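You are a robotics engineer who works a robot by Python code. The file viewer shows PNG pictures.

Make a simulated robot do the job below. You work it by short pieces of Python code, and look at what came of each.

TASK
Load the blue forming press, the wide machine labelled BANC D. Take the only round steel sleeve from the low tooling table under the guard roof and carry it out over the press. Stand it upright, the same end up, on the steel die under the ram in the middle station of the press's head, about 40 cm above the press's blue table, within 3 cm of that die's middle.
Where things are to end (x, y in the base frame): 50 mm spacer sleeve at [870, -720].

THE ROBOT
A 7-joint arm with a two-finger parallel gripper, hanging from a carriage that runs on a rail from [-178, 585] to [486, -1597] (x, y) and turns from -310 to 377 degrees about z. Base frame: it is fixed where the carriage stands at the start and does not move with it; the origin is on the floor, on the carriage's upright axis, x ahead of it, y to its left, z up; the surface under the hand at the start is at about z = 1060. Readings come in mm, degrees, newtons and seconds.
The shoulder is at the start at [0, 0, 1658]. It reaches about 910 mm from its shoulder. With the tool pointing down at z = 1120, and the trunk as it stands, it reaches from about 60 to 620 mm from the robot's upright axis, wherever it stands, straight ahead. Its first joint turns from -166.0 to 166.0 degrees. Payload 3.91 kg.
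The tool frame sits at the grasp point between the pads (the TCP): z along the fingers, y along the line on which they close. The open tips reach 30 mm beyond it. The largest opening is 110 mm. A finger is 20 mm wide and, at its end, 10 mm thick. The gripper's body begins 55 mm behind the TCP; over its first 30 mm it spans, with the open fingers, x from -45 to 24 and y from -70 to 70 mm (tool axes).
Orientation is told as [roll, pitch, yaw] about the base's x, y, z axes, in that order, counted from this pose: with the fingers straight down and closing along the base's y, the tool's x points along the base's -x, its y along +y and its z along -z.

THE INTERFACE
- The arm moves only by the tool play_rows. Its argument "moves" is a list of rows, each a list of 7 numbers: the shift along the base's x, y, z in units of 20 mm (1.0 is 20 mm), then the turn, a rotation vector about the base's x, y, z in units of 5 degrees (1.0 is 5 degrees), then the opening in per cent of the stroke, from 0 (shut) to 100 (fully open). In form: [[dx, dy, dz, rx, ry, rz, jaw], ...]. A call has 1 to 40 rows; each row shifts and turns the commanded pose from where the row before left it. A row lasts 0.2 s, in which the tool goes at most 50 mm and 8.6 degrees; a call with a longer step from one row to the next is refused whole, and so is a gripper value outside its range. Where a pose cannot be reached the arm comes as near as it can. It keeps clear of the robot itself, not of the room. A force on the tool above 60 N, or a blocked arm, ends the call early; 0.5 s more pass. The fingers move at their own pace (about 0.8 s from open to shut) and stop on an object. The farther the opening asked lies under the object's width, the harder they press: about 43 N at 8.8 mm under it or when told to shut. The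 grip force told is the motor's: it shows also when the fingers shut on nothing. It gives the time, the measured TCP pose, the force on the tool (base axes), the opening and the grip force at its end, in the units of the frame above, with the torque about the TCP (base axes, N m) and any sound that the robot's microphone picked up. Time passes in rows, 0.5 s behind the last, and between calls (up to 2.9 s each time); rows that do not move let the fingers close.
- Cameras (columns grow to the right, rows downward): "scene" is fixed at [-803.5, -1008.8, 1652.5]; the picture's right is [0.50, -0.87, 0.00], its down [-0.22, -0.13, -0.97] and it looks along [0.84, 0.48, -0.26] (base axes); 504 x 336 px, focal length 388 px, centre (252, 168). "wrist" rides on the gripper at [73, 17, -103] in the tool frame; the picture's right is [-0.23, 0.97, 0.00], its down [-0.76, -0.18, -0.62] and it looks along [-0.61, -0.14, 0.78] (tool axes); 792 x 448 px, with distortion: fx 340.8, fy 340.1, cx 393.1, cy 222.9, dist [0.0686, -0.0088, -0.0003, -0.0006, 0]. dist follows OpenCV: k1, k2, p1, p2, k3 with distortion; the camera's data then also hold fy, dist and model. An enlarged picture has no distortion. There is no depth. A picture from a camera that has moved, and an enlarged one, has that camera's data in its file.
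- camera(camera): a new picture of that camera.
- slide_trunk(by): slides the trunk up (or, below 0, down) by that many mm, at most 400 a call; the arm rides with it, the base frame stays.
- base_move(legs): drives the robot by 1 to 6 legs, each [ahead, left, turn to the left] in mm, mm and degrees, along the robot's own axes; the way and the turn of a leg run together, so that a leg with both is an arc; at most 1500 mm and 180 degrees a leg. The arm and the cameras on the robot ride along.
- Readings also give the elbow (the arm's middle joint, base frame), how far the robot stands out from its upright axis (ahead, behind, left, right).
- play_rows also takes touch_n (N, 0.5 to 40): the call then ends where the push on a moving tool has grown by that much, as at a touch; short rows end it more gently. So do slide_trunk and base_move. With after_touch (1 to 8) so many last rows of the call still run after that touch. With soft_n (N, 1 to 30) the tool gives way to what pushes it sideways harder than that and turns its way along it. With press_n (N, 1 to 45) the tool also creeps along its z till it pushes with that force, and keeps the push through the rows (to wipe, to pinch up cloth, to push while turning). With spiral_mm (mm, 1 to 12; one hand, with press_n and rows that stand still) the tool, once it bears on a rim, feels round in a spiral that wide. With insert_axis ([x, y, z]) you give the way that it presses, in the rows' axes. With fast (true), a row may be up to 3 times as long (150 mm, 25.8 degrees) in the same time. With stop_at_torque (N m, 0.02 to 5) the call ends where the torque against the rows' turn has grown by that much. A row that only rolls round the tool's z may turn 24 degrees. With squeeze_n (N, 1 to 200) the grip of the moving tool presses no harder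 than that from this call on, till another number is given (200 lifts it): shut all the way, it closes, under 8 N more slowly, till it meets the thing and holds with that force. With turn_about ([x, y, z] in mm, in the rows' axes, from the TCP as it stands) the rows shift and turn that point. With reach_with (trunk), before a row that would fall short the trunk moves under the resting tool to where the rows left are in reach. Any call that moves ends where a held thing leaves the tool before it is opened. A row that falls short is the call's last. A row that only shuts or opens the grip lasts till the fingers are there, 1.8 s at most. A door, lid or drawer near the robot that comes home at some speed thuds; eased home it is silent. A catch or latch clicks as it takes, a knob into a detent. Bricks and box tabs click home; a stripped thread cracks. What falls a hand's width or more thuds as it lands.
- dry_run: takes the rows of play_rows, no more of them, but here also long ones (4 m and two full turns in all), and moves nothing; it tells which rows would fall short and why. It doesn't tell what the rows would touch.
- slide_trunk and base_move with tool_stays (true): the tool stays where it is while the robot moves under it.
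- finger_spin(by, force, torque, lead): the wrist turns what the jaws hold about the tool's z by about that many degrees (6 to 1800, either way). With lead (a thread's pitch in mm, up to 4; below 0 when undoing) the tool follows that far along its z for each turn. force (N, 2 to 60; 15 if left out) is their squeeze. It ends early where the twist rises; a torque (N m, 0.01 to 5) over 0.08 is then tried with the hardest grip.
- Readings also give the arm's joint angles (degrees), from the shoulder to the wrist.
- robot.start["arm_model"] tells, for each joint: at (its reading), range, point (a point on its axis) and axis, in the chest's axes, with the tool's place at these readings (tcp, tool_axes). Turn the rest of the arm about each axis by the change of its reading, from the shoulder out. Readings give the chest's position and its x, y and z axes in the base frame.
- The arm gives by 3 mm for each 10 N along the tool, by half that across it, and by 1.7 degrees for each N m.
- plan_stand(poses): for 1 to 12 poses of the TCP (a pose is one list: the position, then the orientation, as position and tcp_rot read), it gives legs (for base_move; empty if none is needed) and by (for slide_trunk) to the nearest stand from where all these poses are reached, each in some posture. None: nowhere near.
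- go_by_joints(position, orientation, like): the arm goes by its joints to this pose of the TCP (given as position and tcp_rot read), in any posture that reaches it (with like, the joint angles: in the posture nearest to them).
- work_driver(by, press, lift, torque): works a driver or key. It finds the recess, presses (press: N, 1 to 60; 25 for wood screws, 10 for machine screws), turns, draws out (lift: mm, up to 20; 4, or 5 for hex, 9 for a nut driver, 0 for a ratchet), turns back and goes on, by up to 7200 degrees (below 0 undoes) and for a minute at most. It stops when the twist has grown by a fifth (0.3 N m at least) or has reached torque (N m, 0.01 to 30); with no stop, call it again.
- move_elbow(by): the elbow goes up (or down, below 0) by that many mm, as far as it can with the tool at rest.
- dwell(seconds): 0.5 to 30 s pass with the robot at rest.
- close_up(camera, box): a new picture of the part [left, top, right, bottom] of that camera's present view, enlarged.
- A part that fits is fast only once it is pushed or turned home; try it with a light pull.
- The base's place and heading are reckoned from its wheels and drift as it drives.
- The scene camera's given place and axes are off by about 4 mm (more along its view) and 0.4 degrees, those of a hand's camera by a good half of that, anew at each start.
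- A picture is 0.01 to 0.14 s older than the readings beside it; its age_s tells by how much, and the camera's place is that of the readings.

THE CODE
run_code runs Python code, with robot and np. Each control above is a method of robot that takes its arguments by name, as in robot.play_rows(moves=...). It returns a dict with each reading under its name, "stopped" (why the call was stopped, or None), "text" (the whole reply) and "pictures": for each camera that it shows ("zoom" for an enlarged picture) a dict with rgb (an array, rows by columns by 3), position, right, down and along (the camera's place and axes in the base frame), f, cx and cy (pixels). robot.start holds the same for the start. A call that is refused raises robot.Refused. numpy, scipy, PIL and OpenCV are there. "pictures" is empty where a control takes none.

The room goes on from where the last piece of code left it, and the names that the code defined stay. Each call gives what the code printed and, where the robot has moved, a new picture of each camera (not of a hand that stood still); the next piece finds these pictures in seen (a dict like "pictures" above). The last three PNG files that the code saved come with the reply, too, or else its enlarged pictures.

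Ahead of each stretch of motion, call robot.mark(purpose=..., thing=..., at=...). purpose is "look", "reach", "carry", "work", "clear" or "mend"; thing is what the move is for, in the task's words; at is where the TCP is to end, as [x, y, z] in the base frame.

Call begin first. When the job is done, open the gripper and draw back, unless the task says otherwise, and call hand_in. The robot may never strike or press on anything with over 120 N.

Request:
begin()

```text
The code runs in /workdir/runs/start0.
clock: 0.0
position: [488.3, -230.9, 1762.0]
tcp_rot: [0.0, -0.1, 0.1]
force: [-0.2, -0.5, 0.0]
wrist_torque: [0.01, 0.03, 0.0]
opening: 110.1
grasp_force: 0.1
joint angles: [62.1, 113.5, -71.0, 67.9, 106.5, -115.2, 13.5]
elbow: [181.2, -265.4, 1812.0]
trunk travel left (down, up): [-580.0, 0.0]
robot x, y, heading: [0.5, -1.0, 0.2]
stands out: [537.0, 96.0, 96.0, 341.0]
chest position: [0.7, 0.0, 1657.6]
chest axes: [[1.0, 0.0, 0.0], [0.0, 1.0, 0.0], [0.0, 0.0, 1.0]]
at 0 s; pictures: scene, wrist
```

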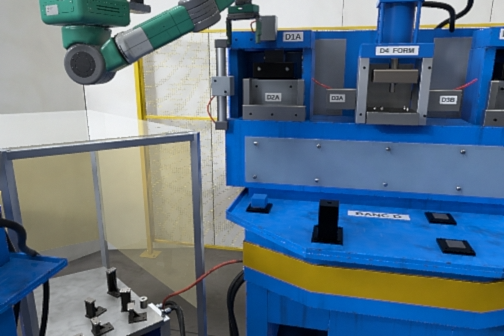

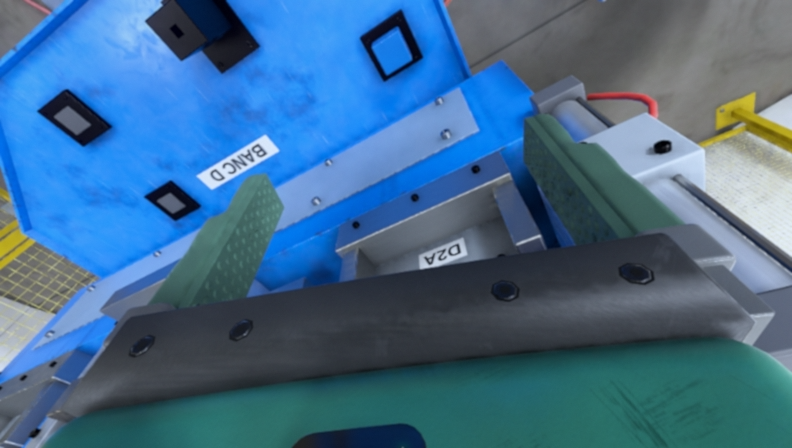

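```python
import json
from PIL import Image
s=robot.start
for k,v in s.items():
    if k not in('pictures',): print(k,':',v)
for c,p in s['pictures'].items():
    print(c,{k:(v if k!='rgb' else v.shape) for k,v in p.items()})
def save(p,name,scale=1):
    im=Image.fromarray(p['rgb'])
    if scale!=1: im=im.resize((int(im.width*scale),int(im.height*scale)),Image.LANCZOS)
    im.save(name)
r=robot.close_up(camera='scene',box=[60,246,195,336]); z1=r['pictures']['zoom']; print({k:(v if k!='rgb' else v.shape) for k,v in z1.items()}); save(z1,'a.png')
r=robot.close_up(camera='scene',box=[320,30,470,130]); z2=r['pictures']['zoom']; save(z2,'b.png')
r=robot.close_up(camera='scene',box=[0,0,504,336]); z3=r['pictures']['zoom']; save(z3,'c.png')
```

```text
stopped : None
text : clock: 0.0
position: [488.3, -230.9, 1762.0]
tcp_rot: [0.0, -0.1, 0.1]
force: [-0.2, -0.5, 0.0]
wrist_torque: [0.01, 0.03, 0.0]
opening: 110.1
grasp_force: 0.1
joint angles: [62.1, 113.5, -71.0, 67.9, 106.5, -115.2, 13.5]
elbow: [181.2, -265.4, 1812.0]
trunk travel left (down, up): [-580.0, 0.0]
robot x, y, heading: [0.5, -1.0, 0.2]
stands out: [537.0, 96.0, 96.0, 341.0]
chest position: [0.7, 0.0, 1657.6]
chest axes: [[1.0, 0.0, 0.0], [0.0, 1.0, 0.0], [0.0, 0.0, 1.0]]
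clock : 0.0
position : [488.3, -230.9, 1762.0]
tcp_rot : [0.0, -0.1, 0.1]
force : [-0.2, -0.5, 0.0]
wrist_torque : [0.01, 0.03, 0.0]
opening : 110.1
grasp_force : 0.1
joint angles : [62.1, 113.5, -71.0, 67.9, 106.5, -115.2, 13.5]
elbow : [181.2, -265.4, 1812.0]
trunk travel left (down, up) : [-580.0, 0.0]
robot x, y, heading : [0.5, -1.0, 0.2]
stands out : [537.0, 96.0, 96.0, 341.0]
chest position : [0.7, 0.0, 1657.6]
chest axes : [[1.0, 0.0, 0.0], [0.0, 1.0, 0.0], [0.0, 0.0, 1.0]]
arm_model : {'at': [62.13, 113.51, -71.04, 67.9, 106.5, -115.17, 13.49], 'range': [[-164.0, 164.0], [-66.0, 124.0], [-147.0, 147.0], [2.0, 147.0], [-164.0, 164.0], [-115.0, 115.0], [-172.0, 172.0]], 'point': [[0.0, 0.0, 102.8], [0.0, 0.0, 0.0], [45.7, -86.5, 42.6], [181.5, -267.4, 153.0], [282.5, -280.2, 209.7], [488.5, -230.8, 309.5], [488.6, -230.8, 239.5]], 'axis': [[0.0, 0.0, -1.0], [-0.884, -0.4675, 0.0], [0.4287, -0.8106, 0.3989], [-0.4636, 0.1816, 0.8673], [0.8798, 0.2108, 0.4261], [0.2328, -0.9725, 0.0006], [0.001, -0.0004, -1.0]], 'slides': [False, False, False, False, False, False, False], 'tcp': [488.7, -230.9, 104.5], 'tool_axes': [[-1.0, 0.0005, -0.001], [0.0005, 1.0, -0.0004], [0.001, -0.0004, -1.0]]}
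scene {'position': array([ -803.5, -1008.8,  1652.5]), 'right': array([ 0.4969, -0.8678,  0.    ]), 'down': array([-0.2234, -0.1279, -0.9663]), 'along': array([ 0.8386,  0.4801, -0.2575]), 'f': 387.8, 'cx': 252.0, 'cy': 168.0, 'age_s': 0.117, 'rgb': (336, 504, 3)}
wrist {'position': array([ 415.7, -212.8, 1863.7]), 'right': array([ 0.2278,  0.9737, -0.0012]), 'down': array([ 0.7609, -0.1772,  0.6243]), 'along': array([ 0.6076, -0.1432, -0.7812]), 'f': 340.8, 'cx': 393.1, 'cy': 222.9, 'fy': 340.1, 'dist': array([ 0.0686, -0.0088, -0.0003, -0.0006,  0.    ]), 'model': 'radial', 'age_s': 0.119, 'rgb': (448, 792, 3)}
{'position': array([ -803.5, -1008.8,  1652.5]), 'right': array([ 0.4969, -0.8678,  0.    ]), 'down': array([-0.2234, -0.1279, -0.9663]), 'along': array([ 0.8386,  0.4801, -0.2575]), 'f': 1447.8, 'cx': 716.8, 'cy': -291.2, 'age_s': 0.117, 'rgb': (336, 504, 3)}
at 0 s; pictures: a.png, b.png, c.png
```

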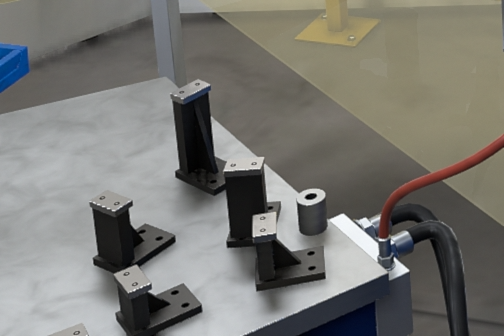

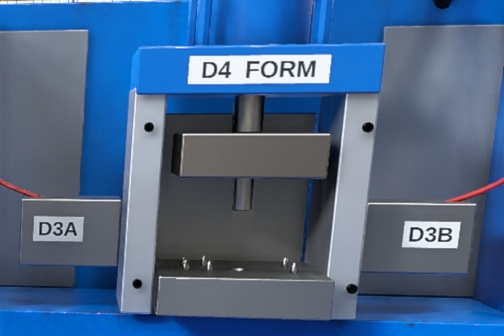

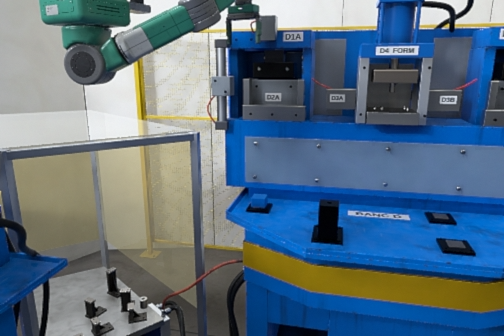

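```python
def mosaic(cam,box,n,m=None):
    m=m or n
    l,t,r_,b=box
    w=(r_-l)/n; h=(b-t)/m
    rows=[]
    for j in range(m):
        row=[]
        for i in range(n):
            z=robot.close_up(camera=cam,box=[l+i*w,t+j*h,l+(i+1)*w,t+(j+1)*h])['pictures']['zoom']
            if i==0 and j==0: z0=dict(z)
            row.append(z['rgb'])
        rows.append(np.hstack(row))
    z0['rgb']=np.vstack(rows)
    return z0
M=mosaic('scene',[0,0,504,336],4)
print({k:(v if k!='rgb' else v.shape) for k,v in M.items()})
save(M,'m.png')
Image.fromarray(M['rgb'][400:,:1000]).save('m1.png')
```

```text
{'position': array([ -803.5, -1008.8,  1652.5]), 'right': array([ 0.4969, -0.8678,  0.    ]), 'down': array([-0.2234, -0.1279, -0.9663]), 'along': array([ 0.8386,  0.4801, -0.2575]), 'f': 1551.2, 'cx': 1008.0, 'cy': 672.0, 'age_s': 0.117, 'rgb': (1344, 2016, 3)}
at 0 s; pictures: m1.png
```

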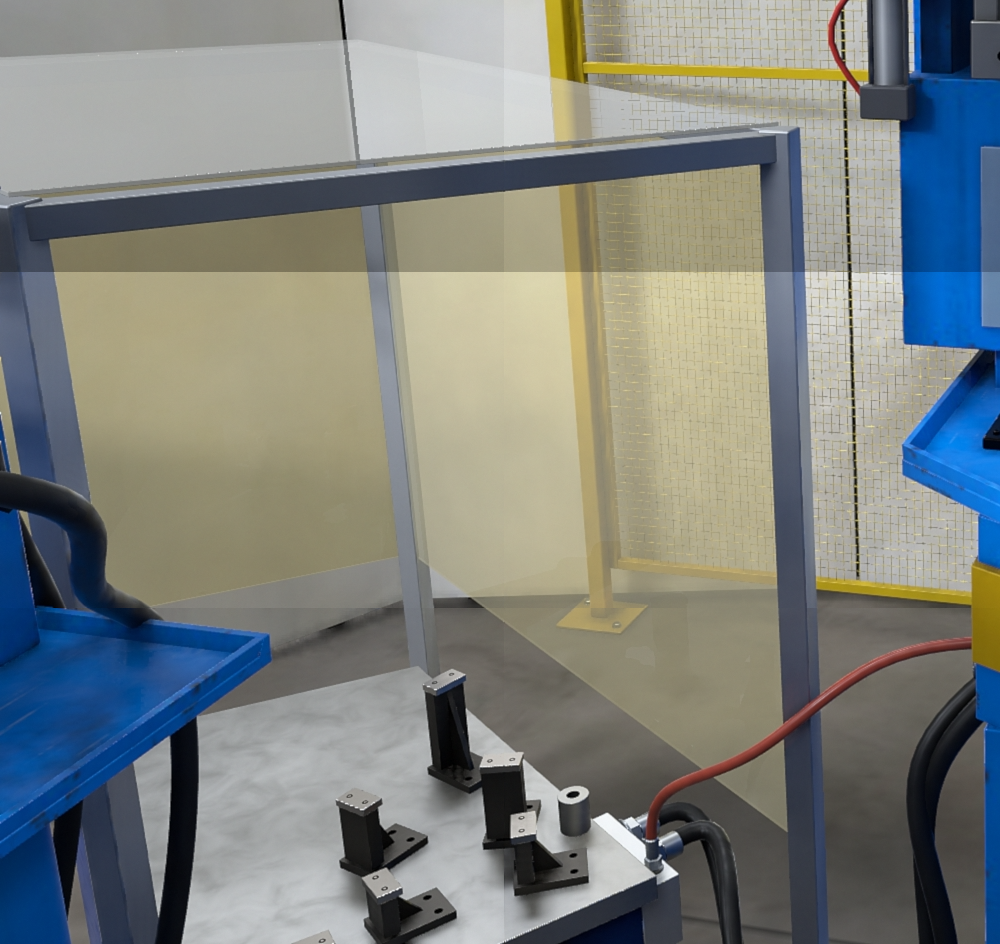

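View /workdir/runs/start0/m.png

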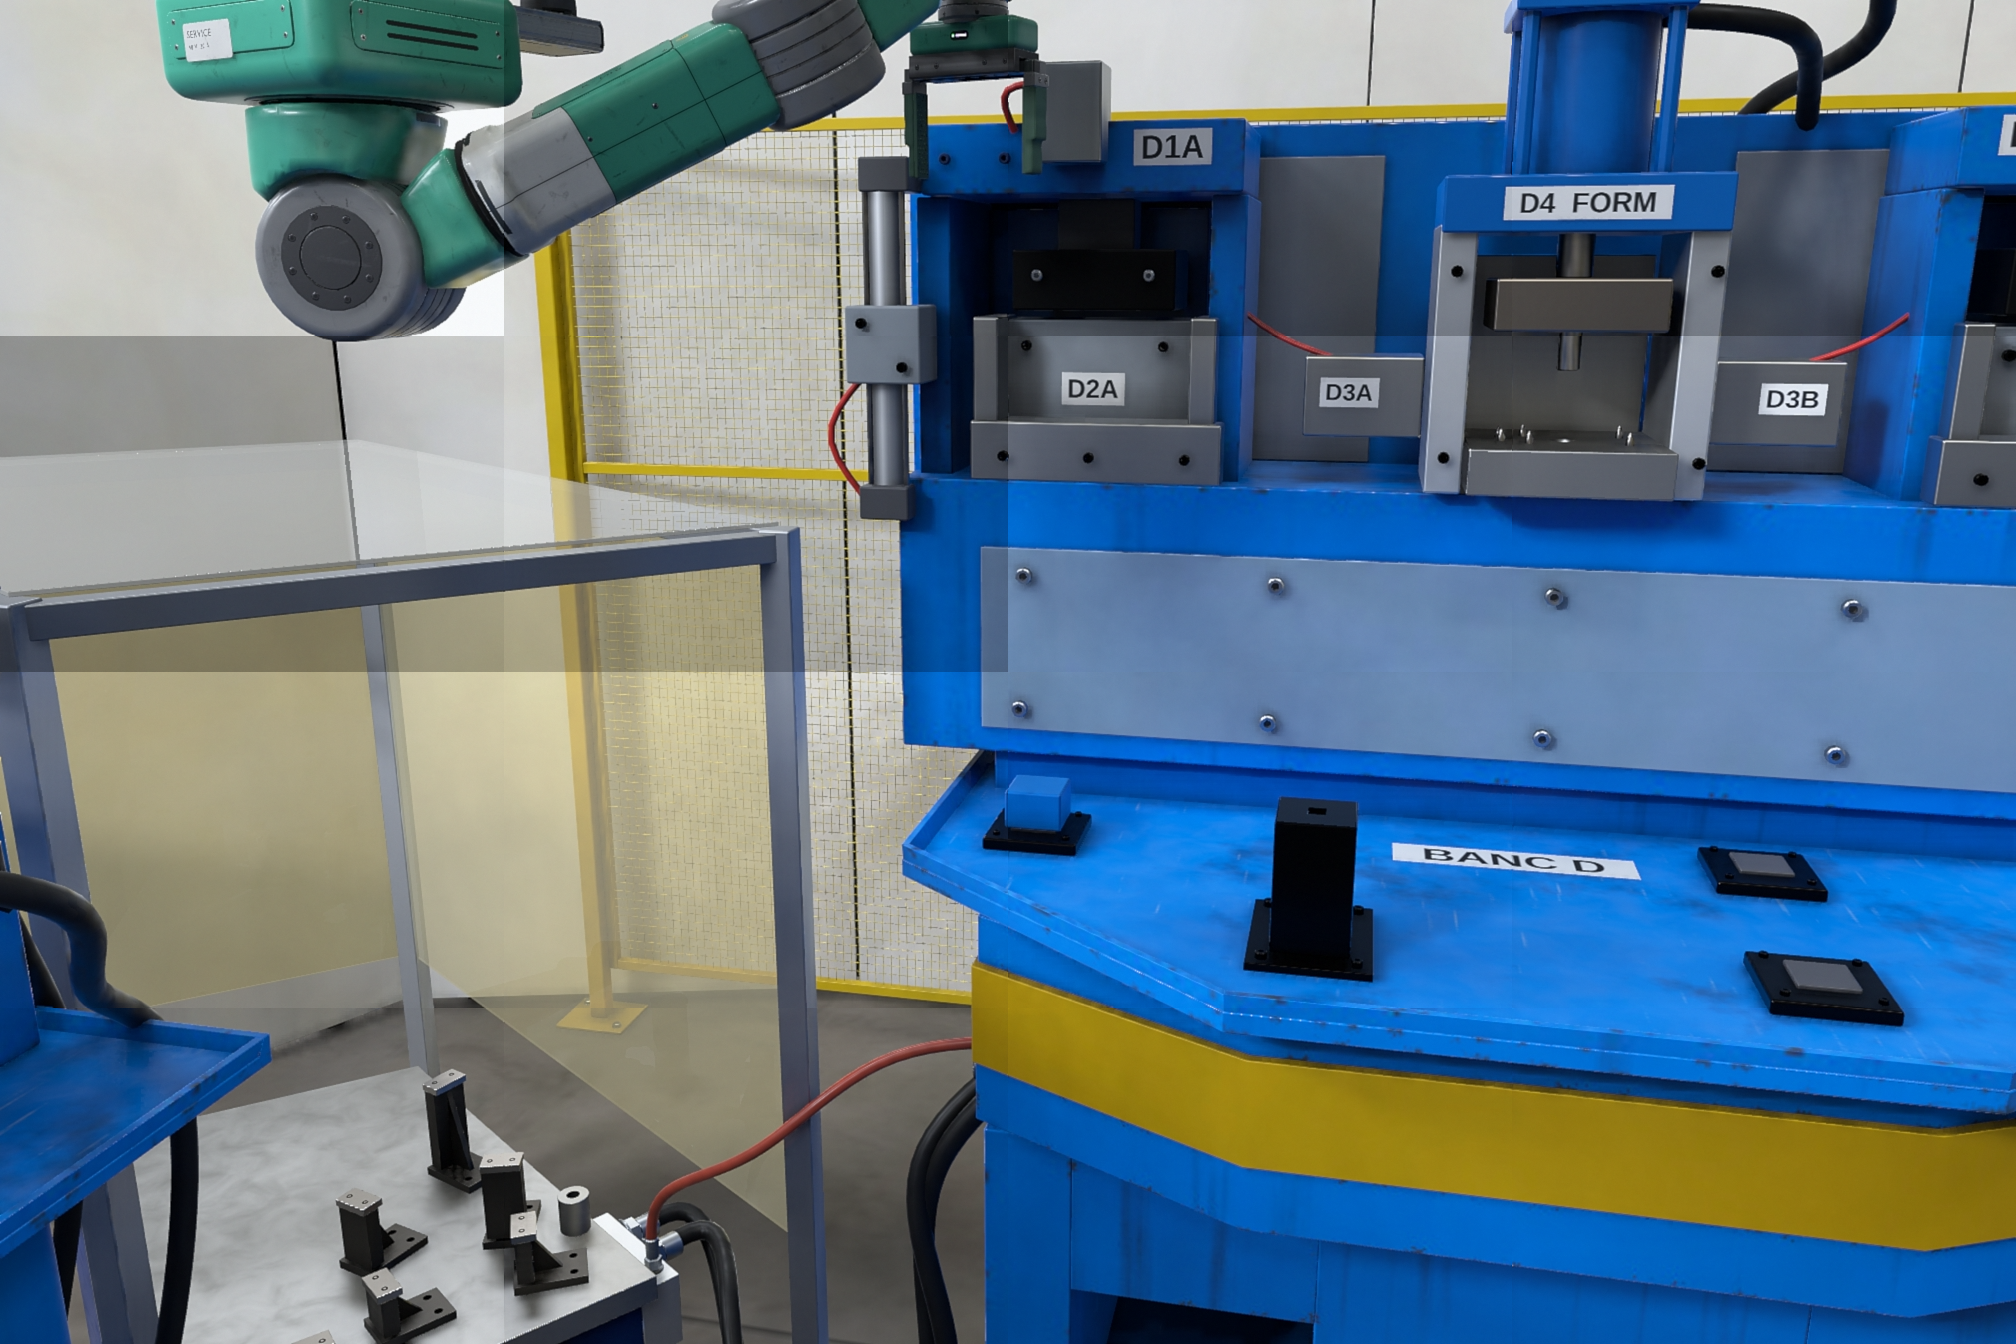

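```python
import cv2
np.set_printoptions(precision=1,suppress=True)
def ray(p,u,v):
    if 'dist' in p and p.get('dist') is not None:
        K=np.array([[p['f'],0,p['cx']],[0,p.get('fy',p['f']),p['cy']],[0,0,1]])
        x,y=cv2.undistortPoints(np.array([[[u,v]]],float),K,np.array(p['dist'],float))[0,0]
    else:
        x=(u-p['cx'])/p['f']; y=(v-p['cy'])/p.get('fy',p['f'])
    d=np.array(p['along'])+x*np.array(p['right'])+y*np.array(p['down'])
    return np.array(p['position'],float),d
def atz(p,u,v,z):
    o,d=ray(p,u,v); return o+d*(z-o[2])/d[2]
def proj(p,P):
    q=np.array(P,float)-p['position']
    c=np.array([q@p['right'],q@p['down'],q@p['along']])
    if 'dist' in p and p.get('dist') is not None:
        K=np.array([[p['f'],0,p['cx']],[0,p.get('fy',p['f']),p['cy']],[0,0,1]])
        return cv2.projectPoints(c[None],np.zeros(3),np.zeros(3),K,np.array(p['dist'],float))[0].ravel()
    return np.array([p['cx']+p['f']*c[0]/c[2],p['cy']+p.get('fy',p['f'])*c[1]/c[2]])
def tri(*obs):
    A=np.zeros((3,3));b=np.zeros(3);L=[]
    for p,u,v in obs:
        o,d=ray(p,u,v); d=d/np.linalg.norm(d); Q=np.eye(3)-np.outer(d,d); A+=Q;b+=Q@o;L.append((o,Q))
    X=np.linalg.solve(A,b)
    return X,[round(float(np.linalg.norm(Q@(X-o))),1) for o,Q in L]
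W0=s['pictures']['wrist']
print('blue button',tri((M,1038,783),(W0,392,50)))
print('black post top',tri((M,1317,811),(W0,178,31)))
print('pad1',tri((M,1762,864),(W0,172,202)))
print('pad2',tri((M,1822,976),(W0,73,120)))
print('bolt',tri((M,1023,576),(W0,447,134)))
print('bolt',tri((M,1276,585),(W0,317,201)))
print('D2A bolts',tri((M,1003,456),(W0,476,169)),tri((M,1088,458),(W0,415,197)),tri((M,1184,460),(W0,356,225)))
o,d=ray(M,1565,440)
for t in np.arange(1500,1700,20): print(t,o+d*t)
o,d=ray(M,574,1196)
for t in np.arange(1700,2400,100): print(t,o+d*t, 31*t/1551)
print('fence foot',atz(M,600,1018,0))
z=robot.close_up(camera='scene',box=[110,280,194,336])['pictures']['zoom']; zs=z; save(z,'a.png',3)
z=robot.close_up(camera='scene',box=[350,70,434,126])['pictures']['zoom']; zd=z; save(z,'b.png',3)
save(W0,'c.png',2)
```

```text
blue button (array([ 573.1, -254.6, 1111.3]), [2.6, 2.6])
black post top (array([ 451.8, -602.9, 1180.9]), [1.4, 1.4])
pad1 (array([ 823.7, -942.1, 1068.1]), [1.6, 1.6])
pad2 (array([  570.8, -1008.5,  1069.7]), [1.2, 1.2])
bolt (array([ 677. , -180.2, 1311. ]), [0.2, 0.2])
bolt (array([ 756.5, -446.7, 1313.7]), [0.5, 0.5])
D2A bolts (array([ 675.4, -155.5, 1443. ]), [0.3, 0.3]) (array([ 701.8, -246.9, 1443.6]), [0.1, 0.1]) (array([ 732. , -347.2, 1444.7]), [0.6, 0.6])
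1500 [ 772.2 -727.4 1483. ]
1520 [ 793.2 -723.6 1480.8]
1540 [ 814.2 -719.9 1478.5]
1560 [ 835.2 -716.1 1476.3]
1580 [ 856.2 -712.4 1474. ]
1600 [ 877.2 -708.6 1471.7]
1620 [ 898.2 -704.9 1469.5]
1640 [ 919.2 -701.1 1467.2]
1660 [ 940.2 -697.3 1465. ]
1680 [ 961.2 -693.6 1462.7]
1700 [257.5 146.7 659.8] 33.978078658929725
1800 [319.9 214.6 601.4] 35.97678916827853
1900 [382.3 282.6 543.1] 37.97549967762734
2000 [444.7 350.6 484.7] 39.974210186976144
2100 [507.1 418.6 426.3] 41.97292069632495
2200 [569.5 486.5 367.9] 43.97163120567376
2300 [632.  554.5 309.5] 45.97034171502256
fence foot [1495.4 1366.1    0. ]
at 0 s; pictures: a.png, b.png, c.png
```

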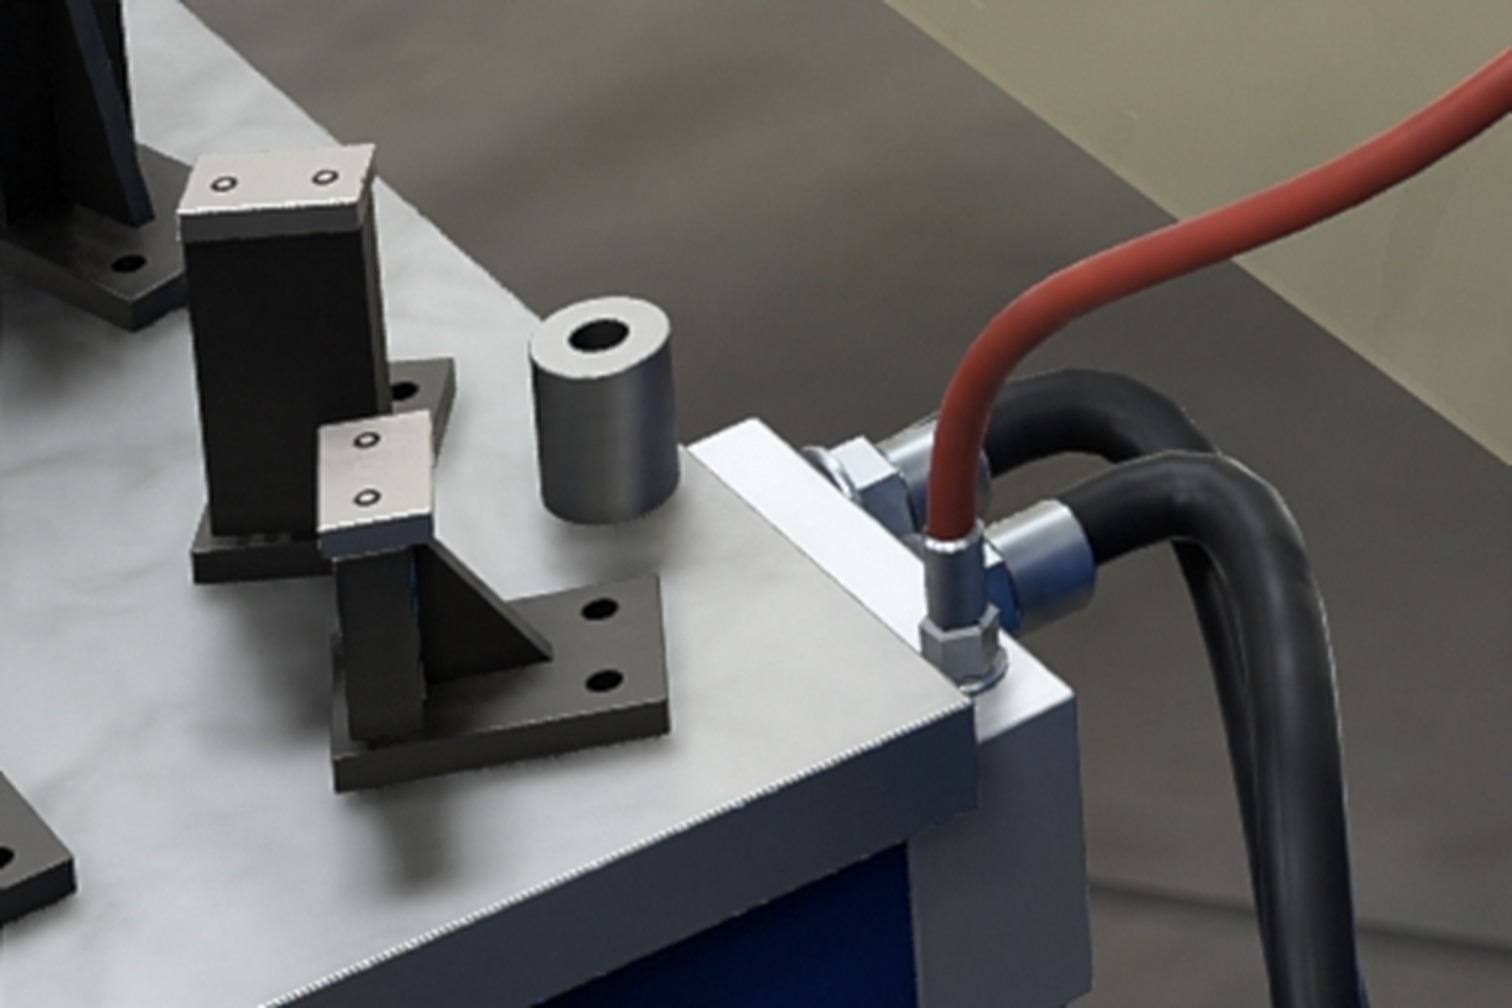

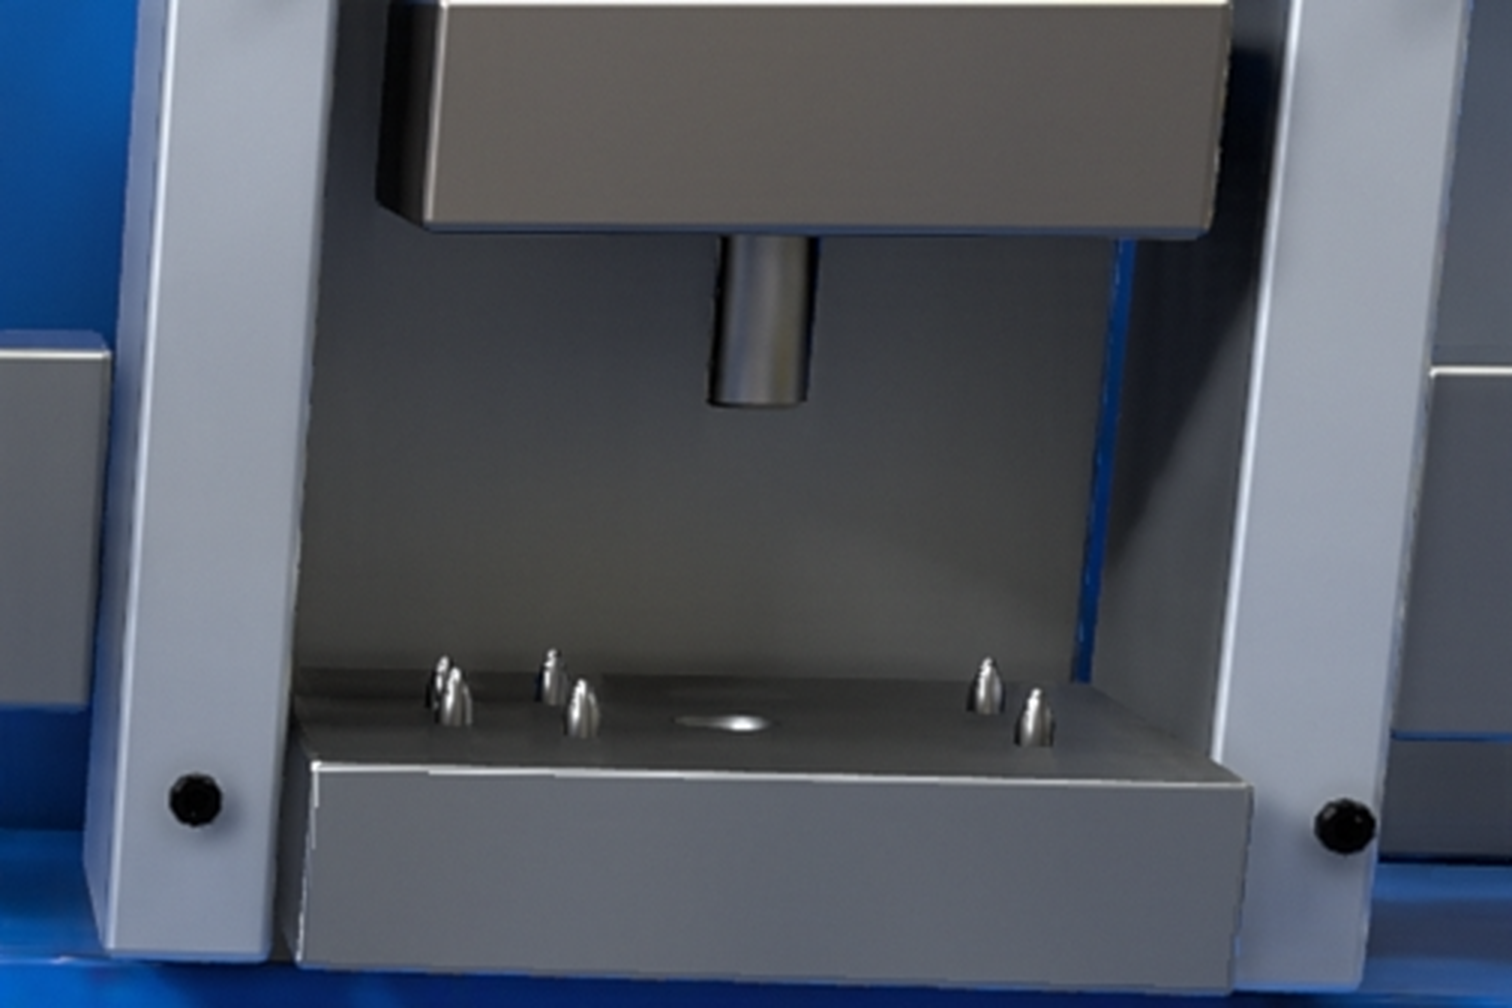

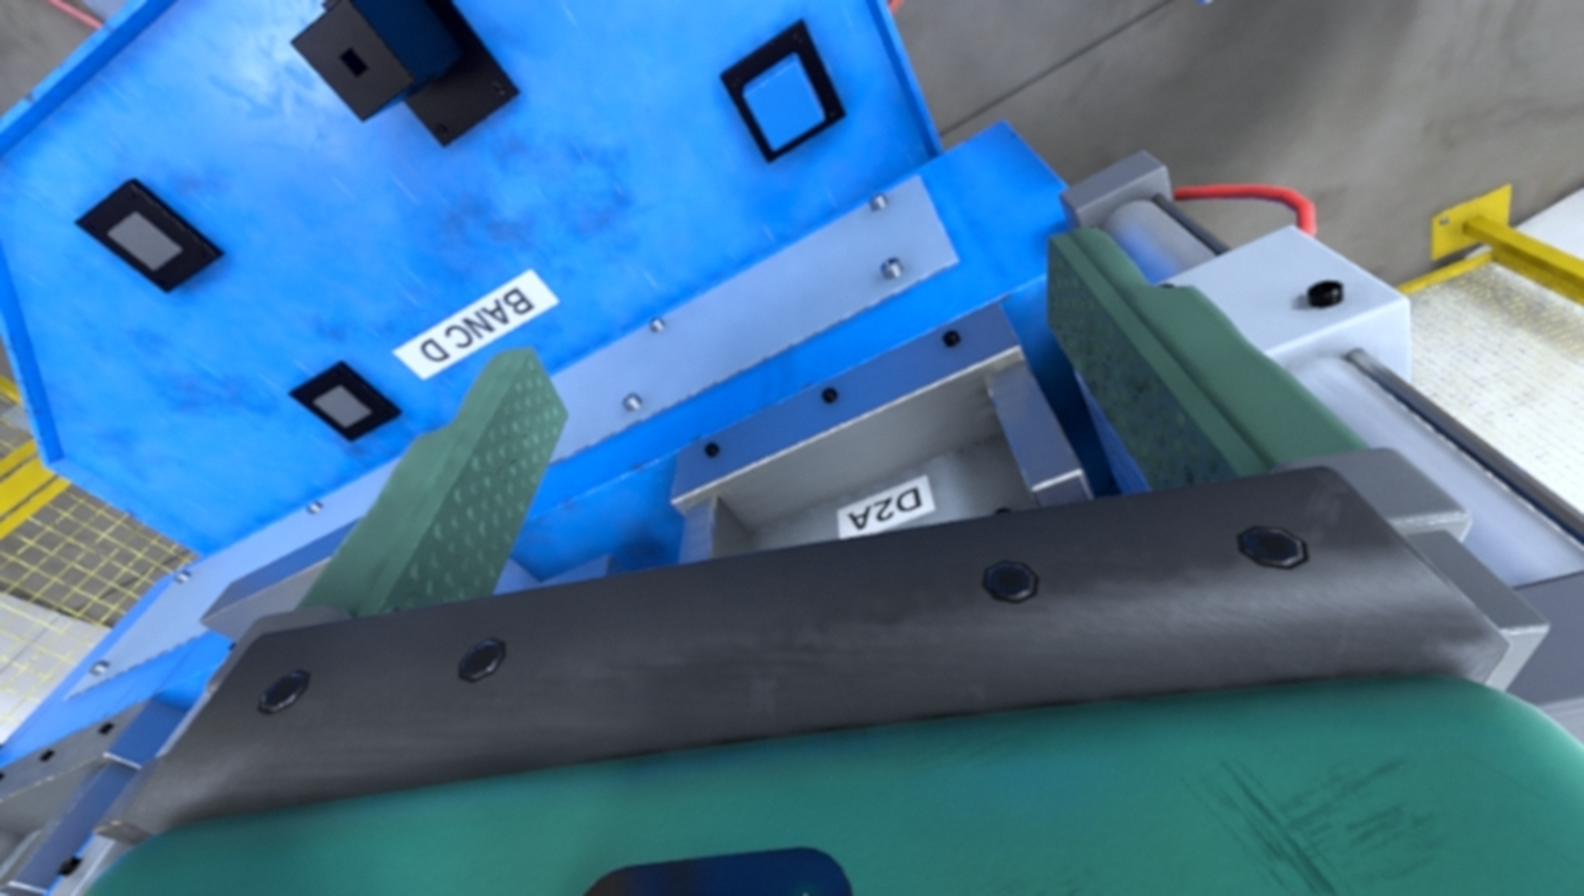

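```python
th=np.arctan2(664,2182); U=np.array([np.cos(th),np.sin(th),0]); V=np.array([-np.sin(th),np.cos(th),0]); Z=np.array([0,0,1.])
RB=np.array([U,V,Z]).T
def room(P): return RB.T@np.array(P,float)
def base(q): return RB@np.array(q,float)
def atplane(p,u,v,ax,val):
    o,d=ray(p,u,v); o=room(o); d=room(d); return o+d*(val-o[ax])/d[ax]
print(np.degrees(th),'cam',room(M['position']),'target',room([870,-720,0]),'tcp',room(s['position']))
# sleeve
for zt in (400,450,480,500,550):
    T=atz(zs,600/3,336/3,zt)
    a=np.linspace(0,2*np.pi,200)
    out=[]
    for R in (20,):
        c=np.array([proj(zs,T+[R*np.cos(t),R*np.sin(t),0]) for t in a])*3
        cb=np.array([proj(zs,T+[R*np.cos(t),R*np.sin(t),-50]) for t in a])*3
        print(zt,room(T),c.min(0),c.max(0),cb.min(0),cb.max(0))
print('table corner',[room(atz(M,*q,435)) for q in [(655,1277),(503,1343),(420,1066),(200,1116)]])
for zr in (1300,1335,1370):
    print(zr,[room(atz(M,*q,zr)) for q in [(799,528),(775,524),(8,594),(25,606),(355,440),(0,457)]])
print('wrist foot?',room(atz(W0,603,1,0)),'fence',room(atz(W0,737,111,0)),room(atz(M,600,1018,0)))
# die
for n,q in dict(fl=(315,765),fr=(1250,785),br=(1090,682),bl=(297,668),hole=(722,722),p1=(581,736),p2=(552,703),p3=(1034,744),p4=(986,712),p5=(454,724)).items():
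    print(n,room(atz(zd,q[0]/3,q[1]/3,1472)))
print('punch',atplane(zd,757/3,404/3,0,623),'block',[atplane(zd,a/3,b/3,0,573) for a,b in[(428,231),(1210,238)]])
print('die fl bottom',tri((M,1422,492),(W0,203/2,623/2)),tri((M,1703,500),(W0,203/2,623/2)))
```

```text
16.925423273889624 cam [-1062.4  -731.2  1652.5] target [ 622.7 -942.1    0. ] tcp [ 399.9 -363.1 1762. ]
400 [645.5 276.3 400. ] [533.1 298.9] [667.8 374.7] [545.2 439.9] [679.  517.8]
450 [577.3 236.1 450. ] [530.3 297.3] [670.5 376.3] [542.9 444.1] [682.2 525.3]
480 [536.4 211.9 480. ] [528.5 296.3] [672.3 377.3] [541.4 446.8] [684.3 530.2]
500 [509.1 195.9 500. ] [527.2 295.6] [673.6 378. ] [540.4 448.7] [685.7 533.5]
550 [440.9 155.6 550. ] [523.9 293.8] [676.9 379.9] [537.7 453.7] [689.6 542.5]
table corner [array([460.5,  64.6, 435. ]), array([309.2, 184. , 435. ]), array([859.4, 649. , 435. ]), array([656.9, 879.5, 435. ])]
1300 [array([ 902.5,    7.9, 1300. ]), array([ 926.2,   51.6, 1300. ]), array([ 306.2,  697.2, 1300. ]), array([ 259.7,  629.7, 1300. ]), array([1701.4, 1247.3, 1300. ]), array([1311.3, 1712.4, 1300. ])]
1335 [array([ 707.4,  -65.5, 1335. ]), array([ 728.7,  -26.2, 1335. ]), array([ 170.3,  555.3, 1335. ]), array([ 128.4,  494.6, 1335. ]), array([1427. , 1050.9, 1335. ]), array([1075.6, 1469.8, 1335. ])]
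1370 [array([ 512.3, -138.8, 1370. ]), array([ 531.3, -103.9, 1370. ]), array([  34.4,  413.5, 1370. ]), array([  -2.8,  359.4, 1370. ]), array([1152.6,  854.4, 1370. ]), array([ 839.9, 1227.2, 1370. ])]
wrist foot? [993.2 375.7   0. ] fence [1877.9  882.7    0. ] [1828.3  871.6    0. ]
fl [ 518.9 -832.6 1472. ]
fr [  526.  -1023.8  1472. ]
br [  734.  -1023.6  1472. ]
bl [ 724.5 -839.8 1472. ]
hole [ 625.1 -928.  1472. ]
p1 [ 588.9 -894.  1472. ]
p2 [ 657.5 -893.6 1472. ]
p3 [ 595.2 -990.7 1472. ]
p4 [ 660.2 -989.8 1472. ]
p5 [ 607.3 -868.  1472. ]
punch [ 623.  -929.  1543.6] block [array([ 573. , -851.3, 1583.1]), array([  573. , -1012.3,  1583.2])]
die fl bottom (array([ 688.6, -649.6, 1502.2]), [73.5, 73.5]) (array([ 817.7, -857.3, 1439.5]), [12.7, 12.7])
at 0 s; pictures: none, as the robot has not moved
```

```python
def z3(a,b,z): return room(atz(zs,a/3,b/3,z))
def height(p,uv_top,xy):
    o,d=ray(p,*uv_top); o=room(o); d=room(d); t=((np.array(xy[:2])-o[:2])@d[:2])/(d[:2]@d[:2]); return o+d*t
print('short base',z3(335,792,400),z3(668,731,400),z3(657,574,412))
b=z3(352,742,412);print('short col',b,z3(425,730,412),height(zs,(322/3,530/3),b))
zt=height(zs,(322/3,530/3),b)[2]+3
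print([z3(*q,zt) for q in[(322,530),(432,513),(429,411),(320,427)]])
print('tall base',z3(194,583,400),z3(453,359,412))
b=z3(212,535,412);print('tall col',b,height(zs,(180/3,212/3),b)); zt=height(zs,(180/3,212/3),b)[2]+3
print([z3(*q,zt) for q in[(180,212),(360,202),(374,145),(198,155)]])
print('table',z3(970,700,400),z3(260,1005,400),z3(180,0,400),room(atz(M,420,1066,400)))
print('manifold',z3(755,418,385),z3(1075,693,385),'fitting',z3(965,672,385),height(zs,(955/3,540/3),z3(965,672,385)))
for n,qb,qt in [('p3',(362,1265),(358,1200)),('p4',(385,1330),(381,1283)),('p5',(447,1170),(444,1080))]:
    b=room(atz(M,*qb,412)); print(n,b,height(M,qt,b))
for z in (800,900,1000,1060,1100): print('left tray',room(atz(M,268,1035,z)),room(atz(M,0,1215,z)),room(atz(M,40,1008,z)))
z=robot.close_up(camera='wrist',box=[520,0,680,90])['pictures']['zoom']; save(z,'a.png',1.5)
z=robot.close_up(camera='scene',box=[200,0,284,56])['pictures']['zoom']; save(z,'b.png',3)
z=robot.close_up(camera='scene',box=[350,40,440,100])['pictures']['zoom']; zb=z; save(z,'c.png',3)
```

```text
short base [430.5 242.4 400. ] [475.4 164.9 400. ] [525.1 193.3 412. ]
short col [436.7 239.7 412. ] [446.  222.5 412. ] [435.3 241.8 480.2]
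[array([431.5, 239.4, 483.2]), array([445.2, 213.8, 483.2]), array([488.1, 238.8, 483.2]), array([474.4, 264.8, 483.2])]
tall base [506.6 331.4 400. ] [608.2 304.3 412. ]
tall col [513.1 328.4 412. ] [513.1 328.4 518.3]
[array([508.9, 325.6, 521.3]), array([525. , 278. , 521.3]), array([552.6, 289.3, 521.3]), array([536.5, 336.4, 521.3])]
table [507.1  88.1 400. ] [346.7 216.  400. ] [790.4 507.  400. ] [914.7 688.7 400. ]
manifold [637.2 221.3 385. ] [535.5  69.9 385. ] fitting [537.4 104.9 385. ] [537.2 105.1 428.7]
p3 [428.3 454.6 412. ] [431.2 451.  505.1]
p4 [324.5 351.3 412. ] [325.6 349.9 476.6]
p5 [644.  469.1 412. ] [648.7 462.3 551.3]
left tray [307.4 444.2 800. ] [-47.2 454.5 800. ] [304.9 750.1 800. ]
left tray [146.7 306.3 900. ] [-166.3  315.4  900. ] [144.5 576.3 900. ]
left tray [ -14.   168.5 1000. ] [-285.4  176.3 1000. ] [ -15.9  402.6 1000. ]
left tray [-110.4   85.7 1060. ] [-356.8   92.9 1060. ] [-112.1  298.3 1060. ]
left tray [-174.7   30.6 1100. ] [-404.4   37.2 1100. ] [-176.3  228.8 1100. ]
at 0 s; pictures: a.png, b.png, c.png
```

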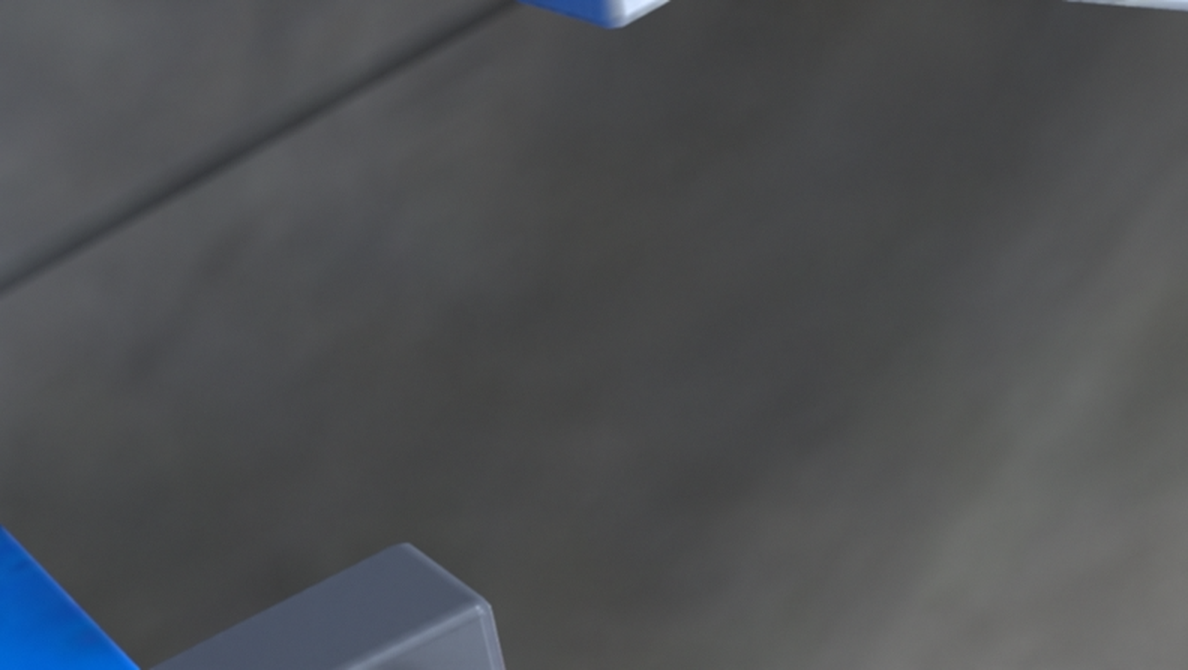

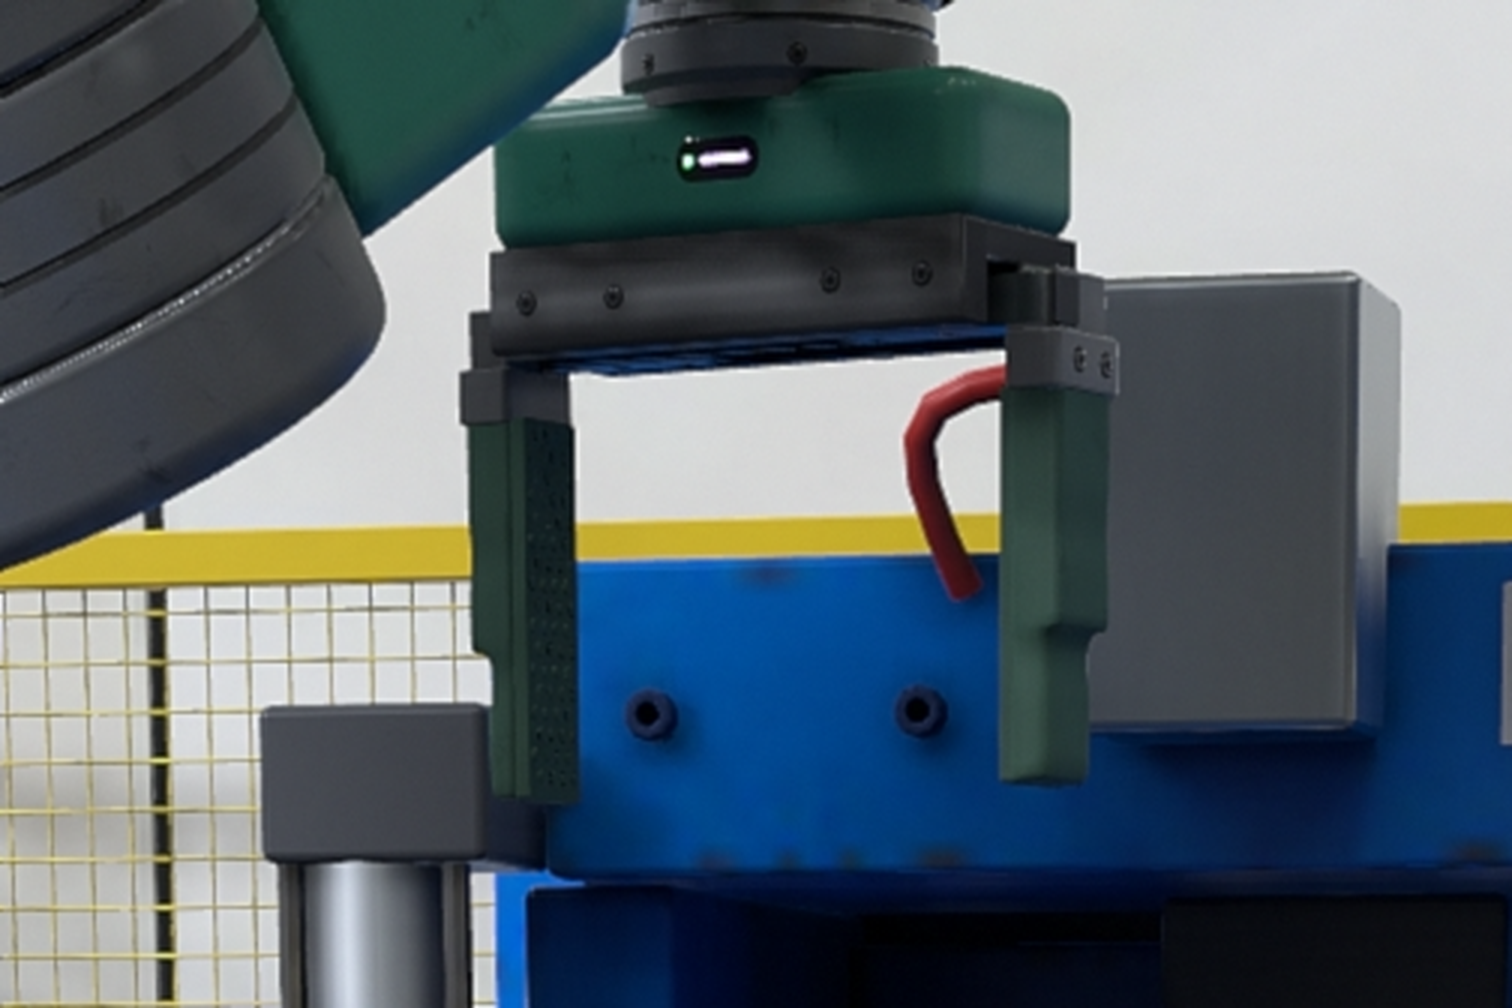

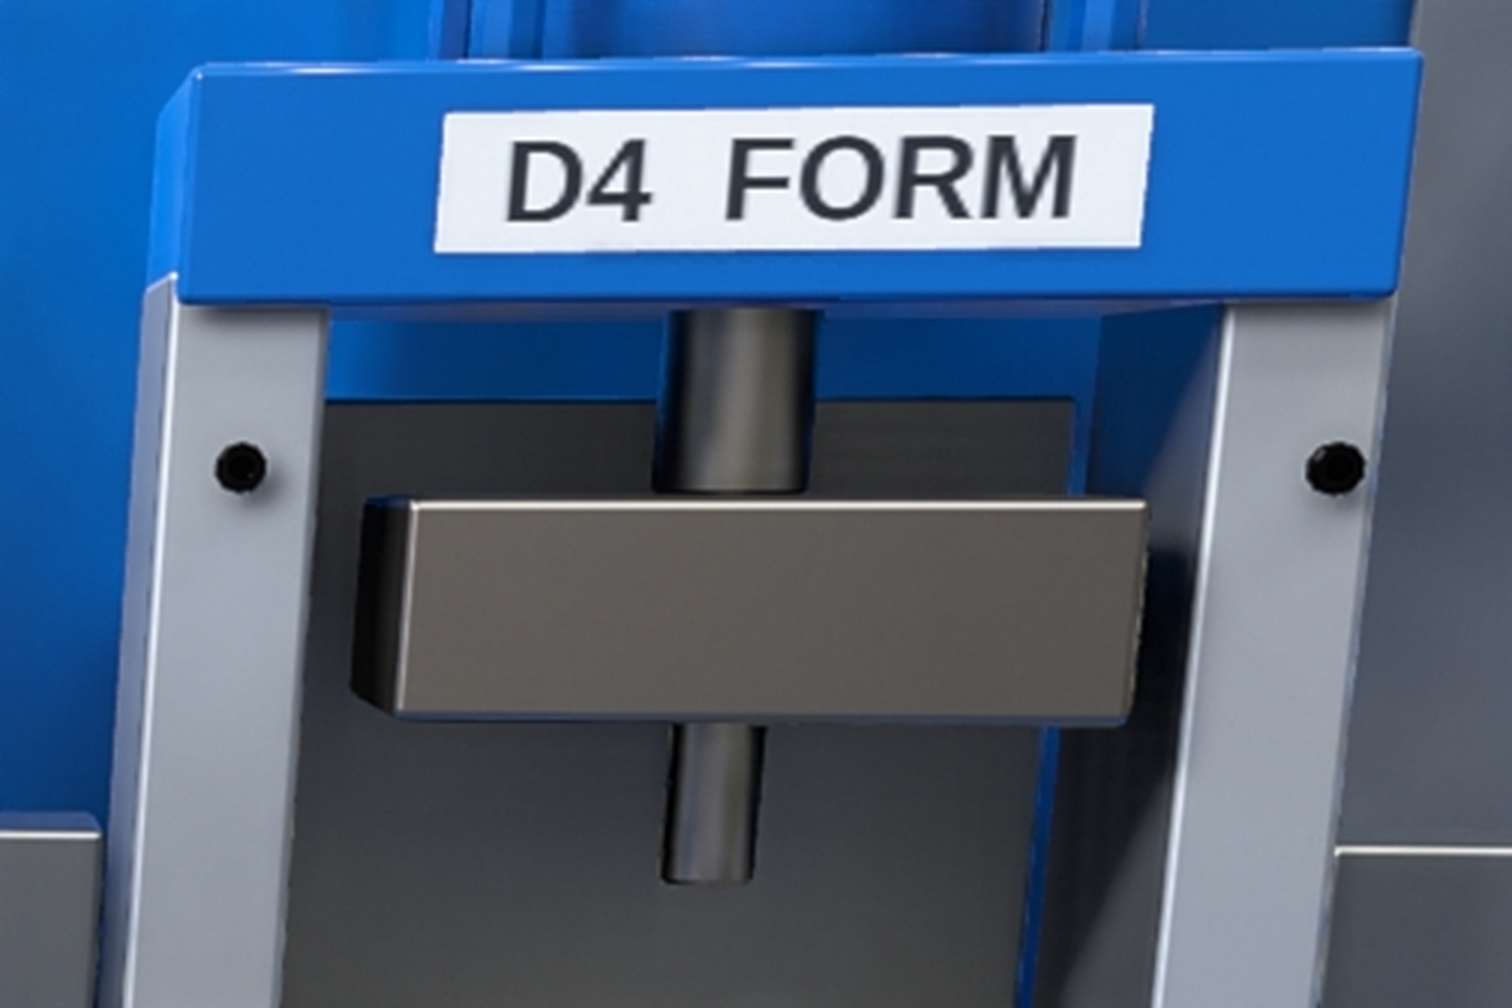

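```python
from scipy.spatial.transform import Rotation as Rot
from scipy.optimize import least_squares
am=s['arm_model']; q0=np.array(am['at']); PT=np.array(am['point']); AX=np.array(am['axis']); AX/=np.linalg.norm(AX,axis=1)[:,None]
RNG=np.array(am['range']); T0=np.array(am['tcp']); R0=np.array(am['tool_axes']).T
def fk(q,chest=np.array([0,0,1657.6]),head=0.):
    R=Rot.from_euler('z',head,degrees=True).as_matrix(); t=np.array(chest,float); pts=[];axs=[]
    for i in range(7):
        pts.append(R@PT[i]+t); axs.append(R@AX[i])
        Ri=Rot.from_rotvec(AX[i]*np.radians(q[i]-q0[i])).as_matrix()
        t=t+R@(PT[i]-Ri@PT[i]); R=R@Ri
    return R@T0+t,R@R0,np.array(pts),np.array(axs)
RD=np.diag([-1.,1,-1])
def rpy(R): return Rot.from_matrix(R@RD.T).as_euler('xyz',degrees=True)
def Rof(r): return Rot.from_euler('xyz',r,degrees=True).as_matrix()@RD
def toolR(yaw,pitch,up=True):
    y,p=np.radians([yaw,pitch]); z=np.array([np.cos(y)*np.cos(p),np.sin(y)*np.cos(p),-np.sin(p)])
    x=np.array([np.cos(y)*np.sin(p),np.sin(y)*np.sin(p),np.cos(p)])*(1 if up else -1)
    return RB@np.array([x,np.cross(z,x),z]).T
np.set_printoptions(precision=2,suppress=True)
p,R,pts,ax=fk([0,0,0,0,0,0,0]); print(p,R,pts,ax,sep='\n')
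for j4 in (2,10,15,20,25,30,40,50): 
    pts=fk([0,0,0,j4,0,0,0])[2]; print(j4,np.linalg.norm(pts[5]-pts[1]))
np.set_printoptions(precision=1,suppress=True)
print('post top',room(tri((M,799,528),(W0,603,3))[0]),tri((M,799,528),(W0,603,3))[1])
print('press table',[room(atz(M,*q,1080)) for q in[(905,847),(1225,995),(985,752),(2005,1075)]],'black post',room([451.8,-602.9,1181]))
print('head left',atplane(M,903,744,0,595),atplane(M,860,518,0,570),atplane(M,846,308,0,555),atplane(M,830,440,0,590),atplane(M,1100,62,0,560))
sc=3*504/90/ (504/90)
for uf in (545,555,565):
    print(uf,[atplane(zb,a/3,b/3,0,uf) for a,b in[(398,714),(1130,720),(412,503)]])
print('block back',atplane(zb,352/3,690/3,1,-850),'beam',[atplane(zb,a/3,b/3,0,520) for a,b in[(182,302),(1396,294),(197,70)]])
for yaw in (35,45):
  for pit in (20,25,30,35):
    R=toolR(yaw,pit); P=base([577,236,435])-15*R[:,2]
    try: r=robot.plan_stand(poses=[list(map(float,P))+list(map(float,rpy(R)))]); print(yaw,pit,r['text'].replace('\n',' | '))
    except Exception as e: print(e)
```

```text
[ -0.02   0.06 752.51]
[[-1. -0. -0.]
 [-0.  1.  0.]
 [ 0.  0. -1.]]
[[   0.      0.   1760.4 ]
 [   0.      0.   1657.6 ]
 [   0.04   -0.04 1550.9 ]
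 [  37.52    0.03 1302.  ]
 [  -0.02    0.   1191.68]
 [  -0.01    0.06  957.51]
 [   0.02    0.09  887.51]]
[[ 0.  0. -1.]
 [ 0. -1.  0.]
 [-0.  0. -1.]
 [ 0. -1. -0.]
 [-0.  0. -1.]
 [ 0. -1. -0.]
 [-0.  0. -1.]]
2 701.2916483520871
10 703.9666735326724
15 703.897503804928
20 702.488755485886
25 699.7431122017753
30 695.6658043727853
40 683.5497867129251
50 666.2329872859932
post top [ 511.9 -139.2 1370. ] [0.2, 0.2]
press table [array([ 341.8, -304.1, 1080. ]), array([  87. , -647.7, 1080. ]), array([ 662.2, -309. , 1080. ]), array([   85.9, -1211.1,  1080. ])] black post [ 256.7 -708.3 1181. ]
head left [ 595.  -226.9 1105. ] [ 570.  -189.4 1373.6] [ 555.  -184.6 1601.6] [ 590.  -149.9 1456.8] [ 560.  -454.3 1841.1]
545 [array([ 545. , -848.8, 1585.6]), array([  545. , -1007.5,  1585.8]), array([ 545. , -848.3, 1632.9])]
555 [array([ 555. , -849.6, 1585.1]), array([  555. , -1009.2,  1585.4]), array([ 555. , -849. , 1632.7])]
565 [array([ 565. , -850.3, 1584.7]), array([  565. , -1010.9,  1584.9]), array([ 565. , -849.7, 1632.6])]
block back [ 722.  -850.  1584.1] beam [array([ 520. , -793.2, 1677. ]), array([  520. , -1048. ,  1677.8]), array([ 520., -793., 1727.])]
35 20 legs: None | by: None
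35 25 legs: None | by: None
35 30 legs: None | by: None
35 35 legs: None | by: None
45 20 legs: None | by: None
45 25 legs: None | by: None
45 30 legs: None | by: None
45 35 legs: None | by: None
at 0 s; pictures: scene, wrist
```

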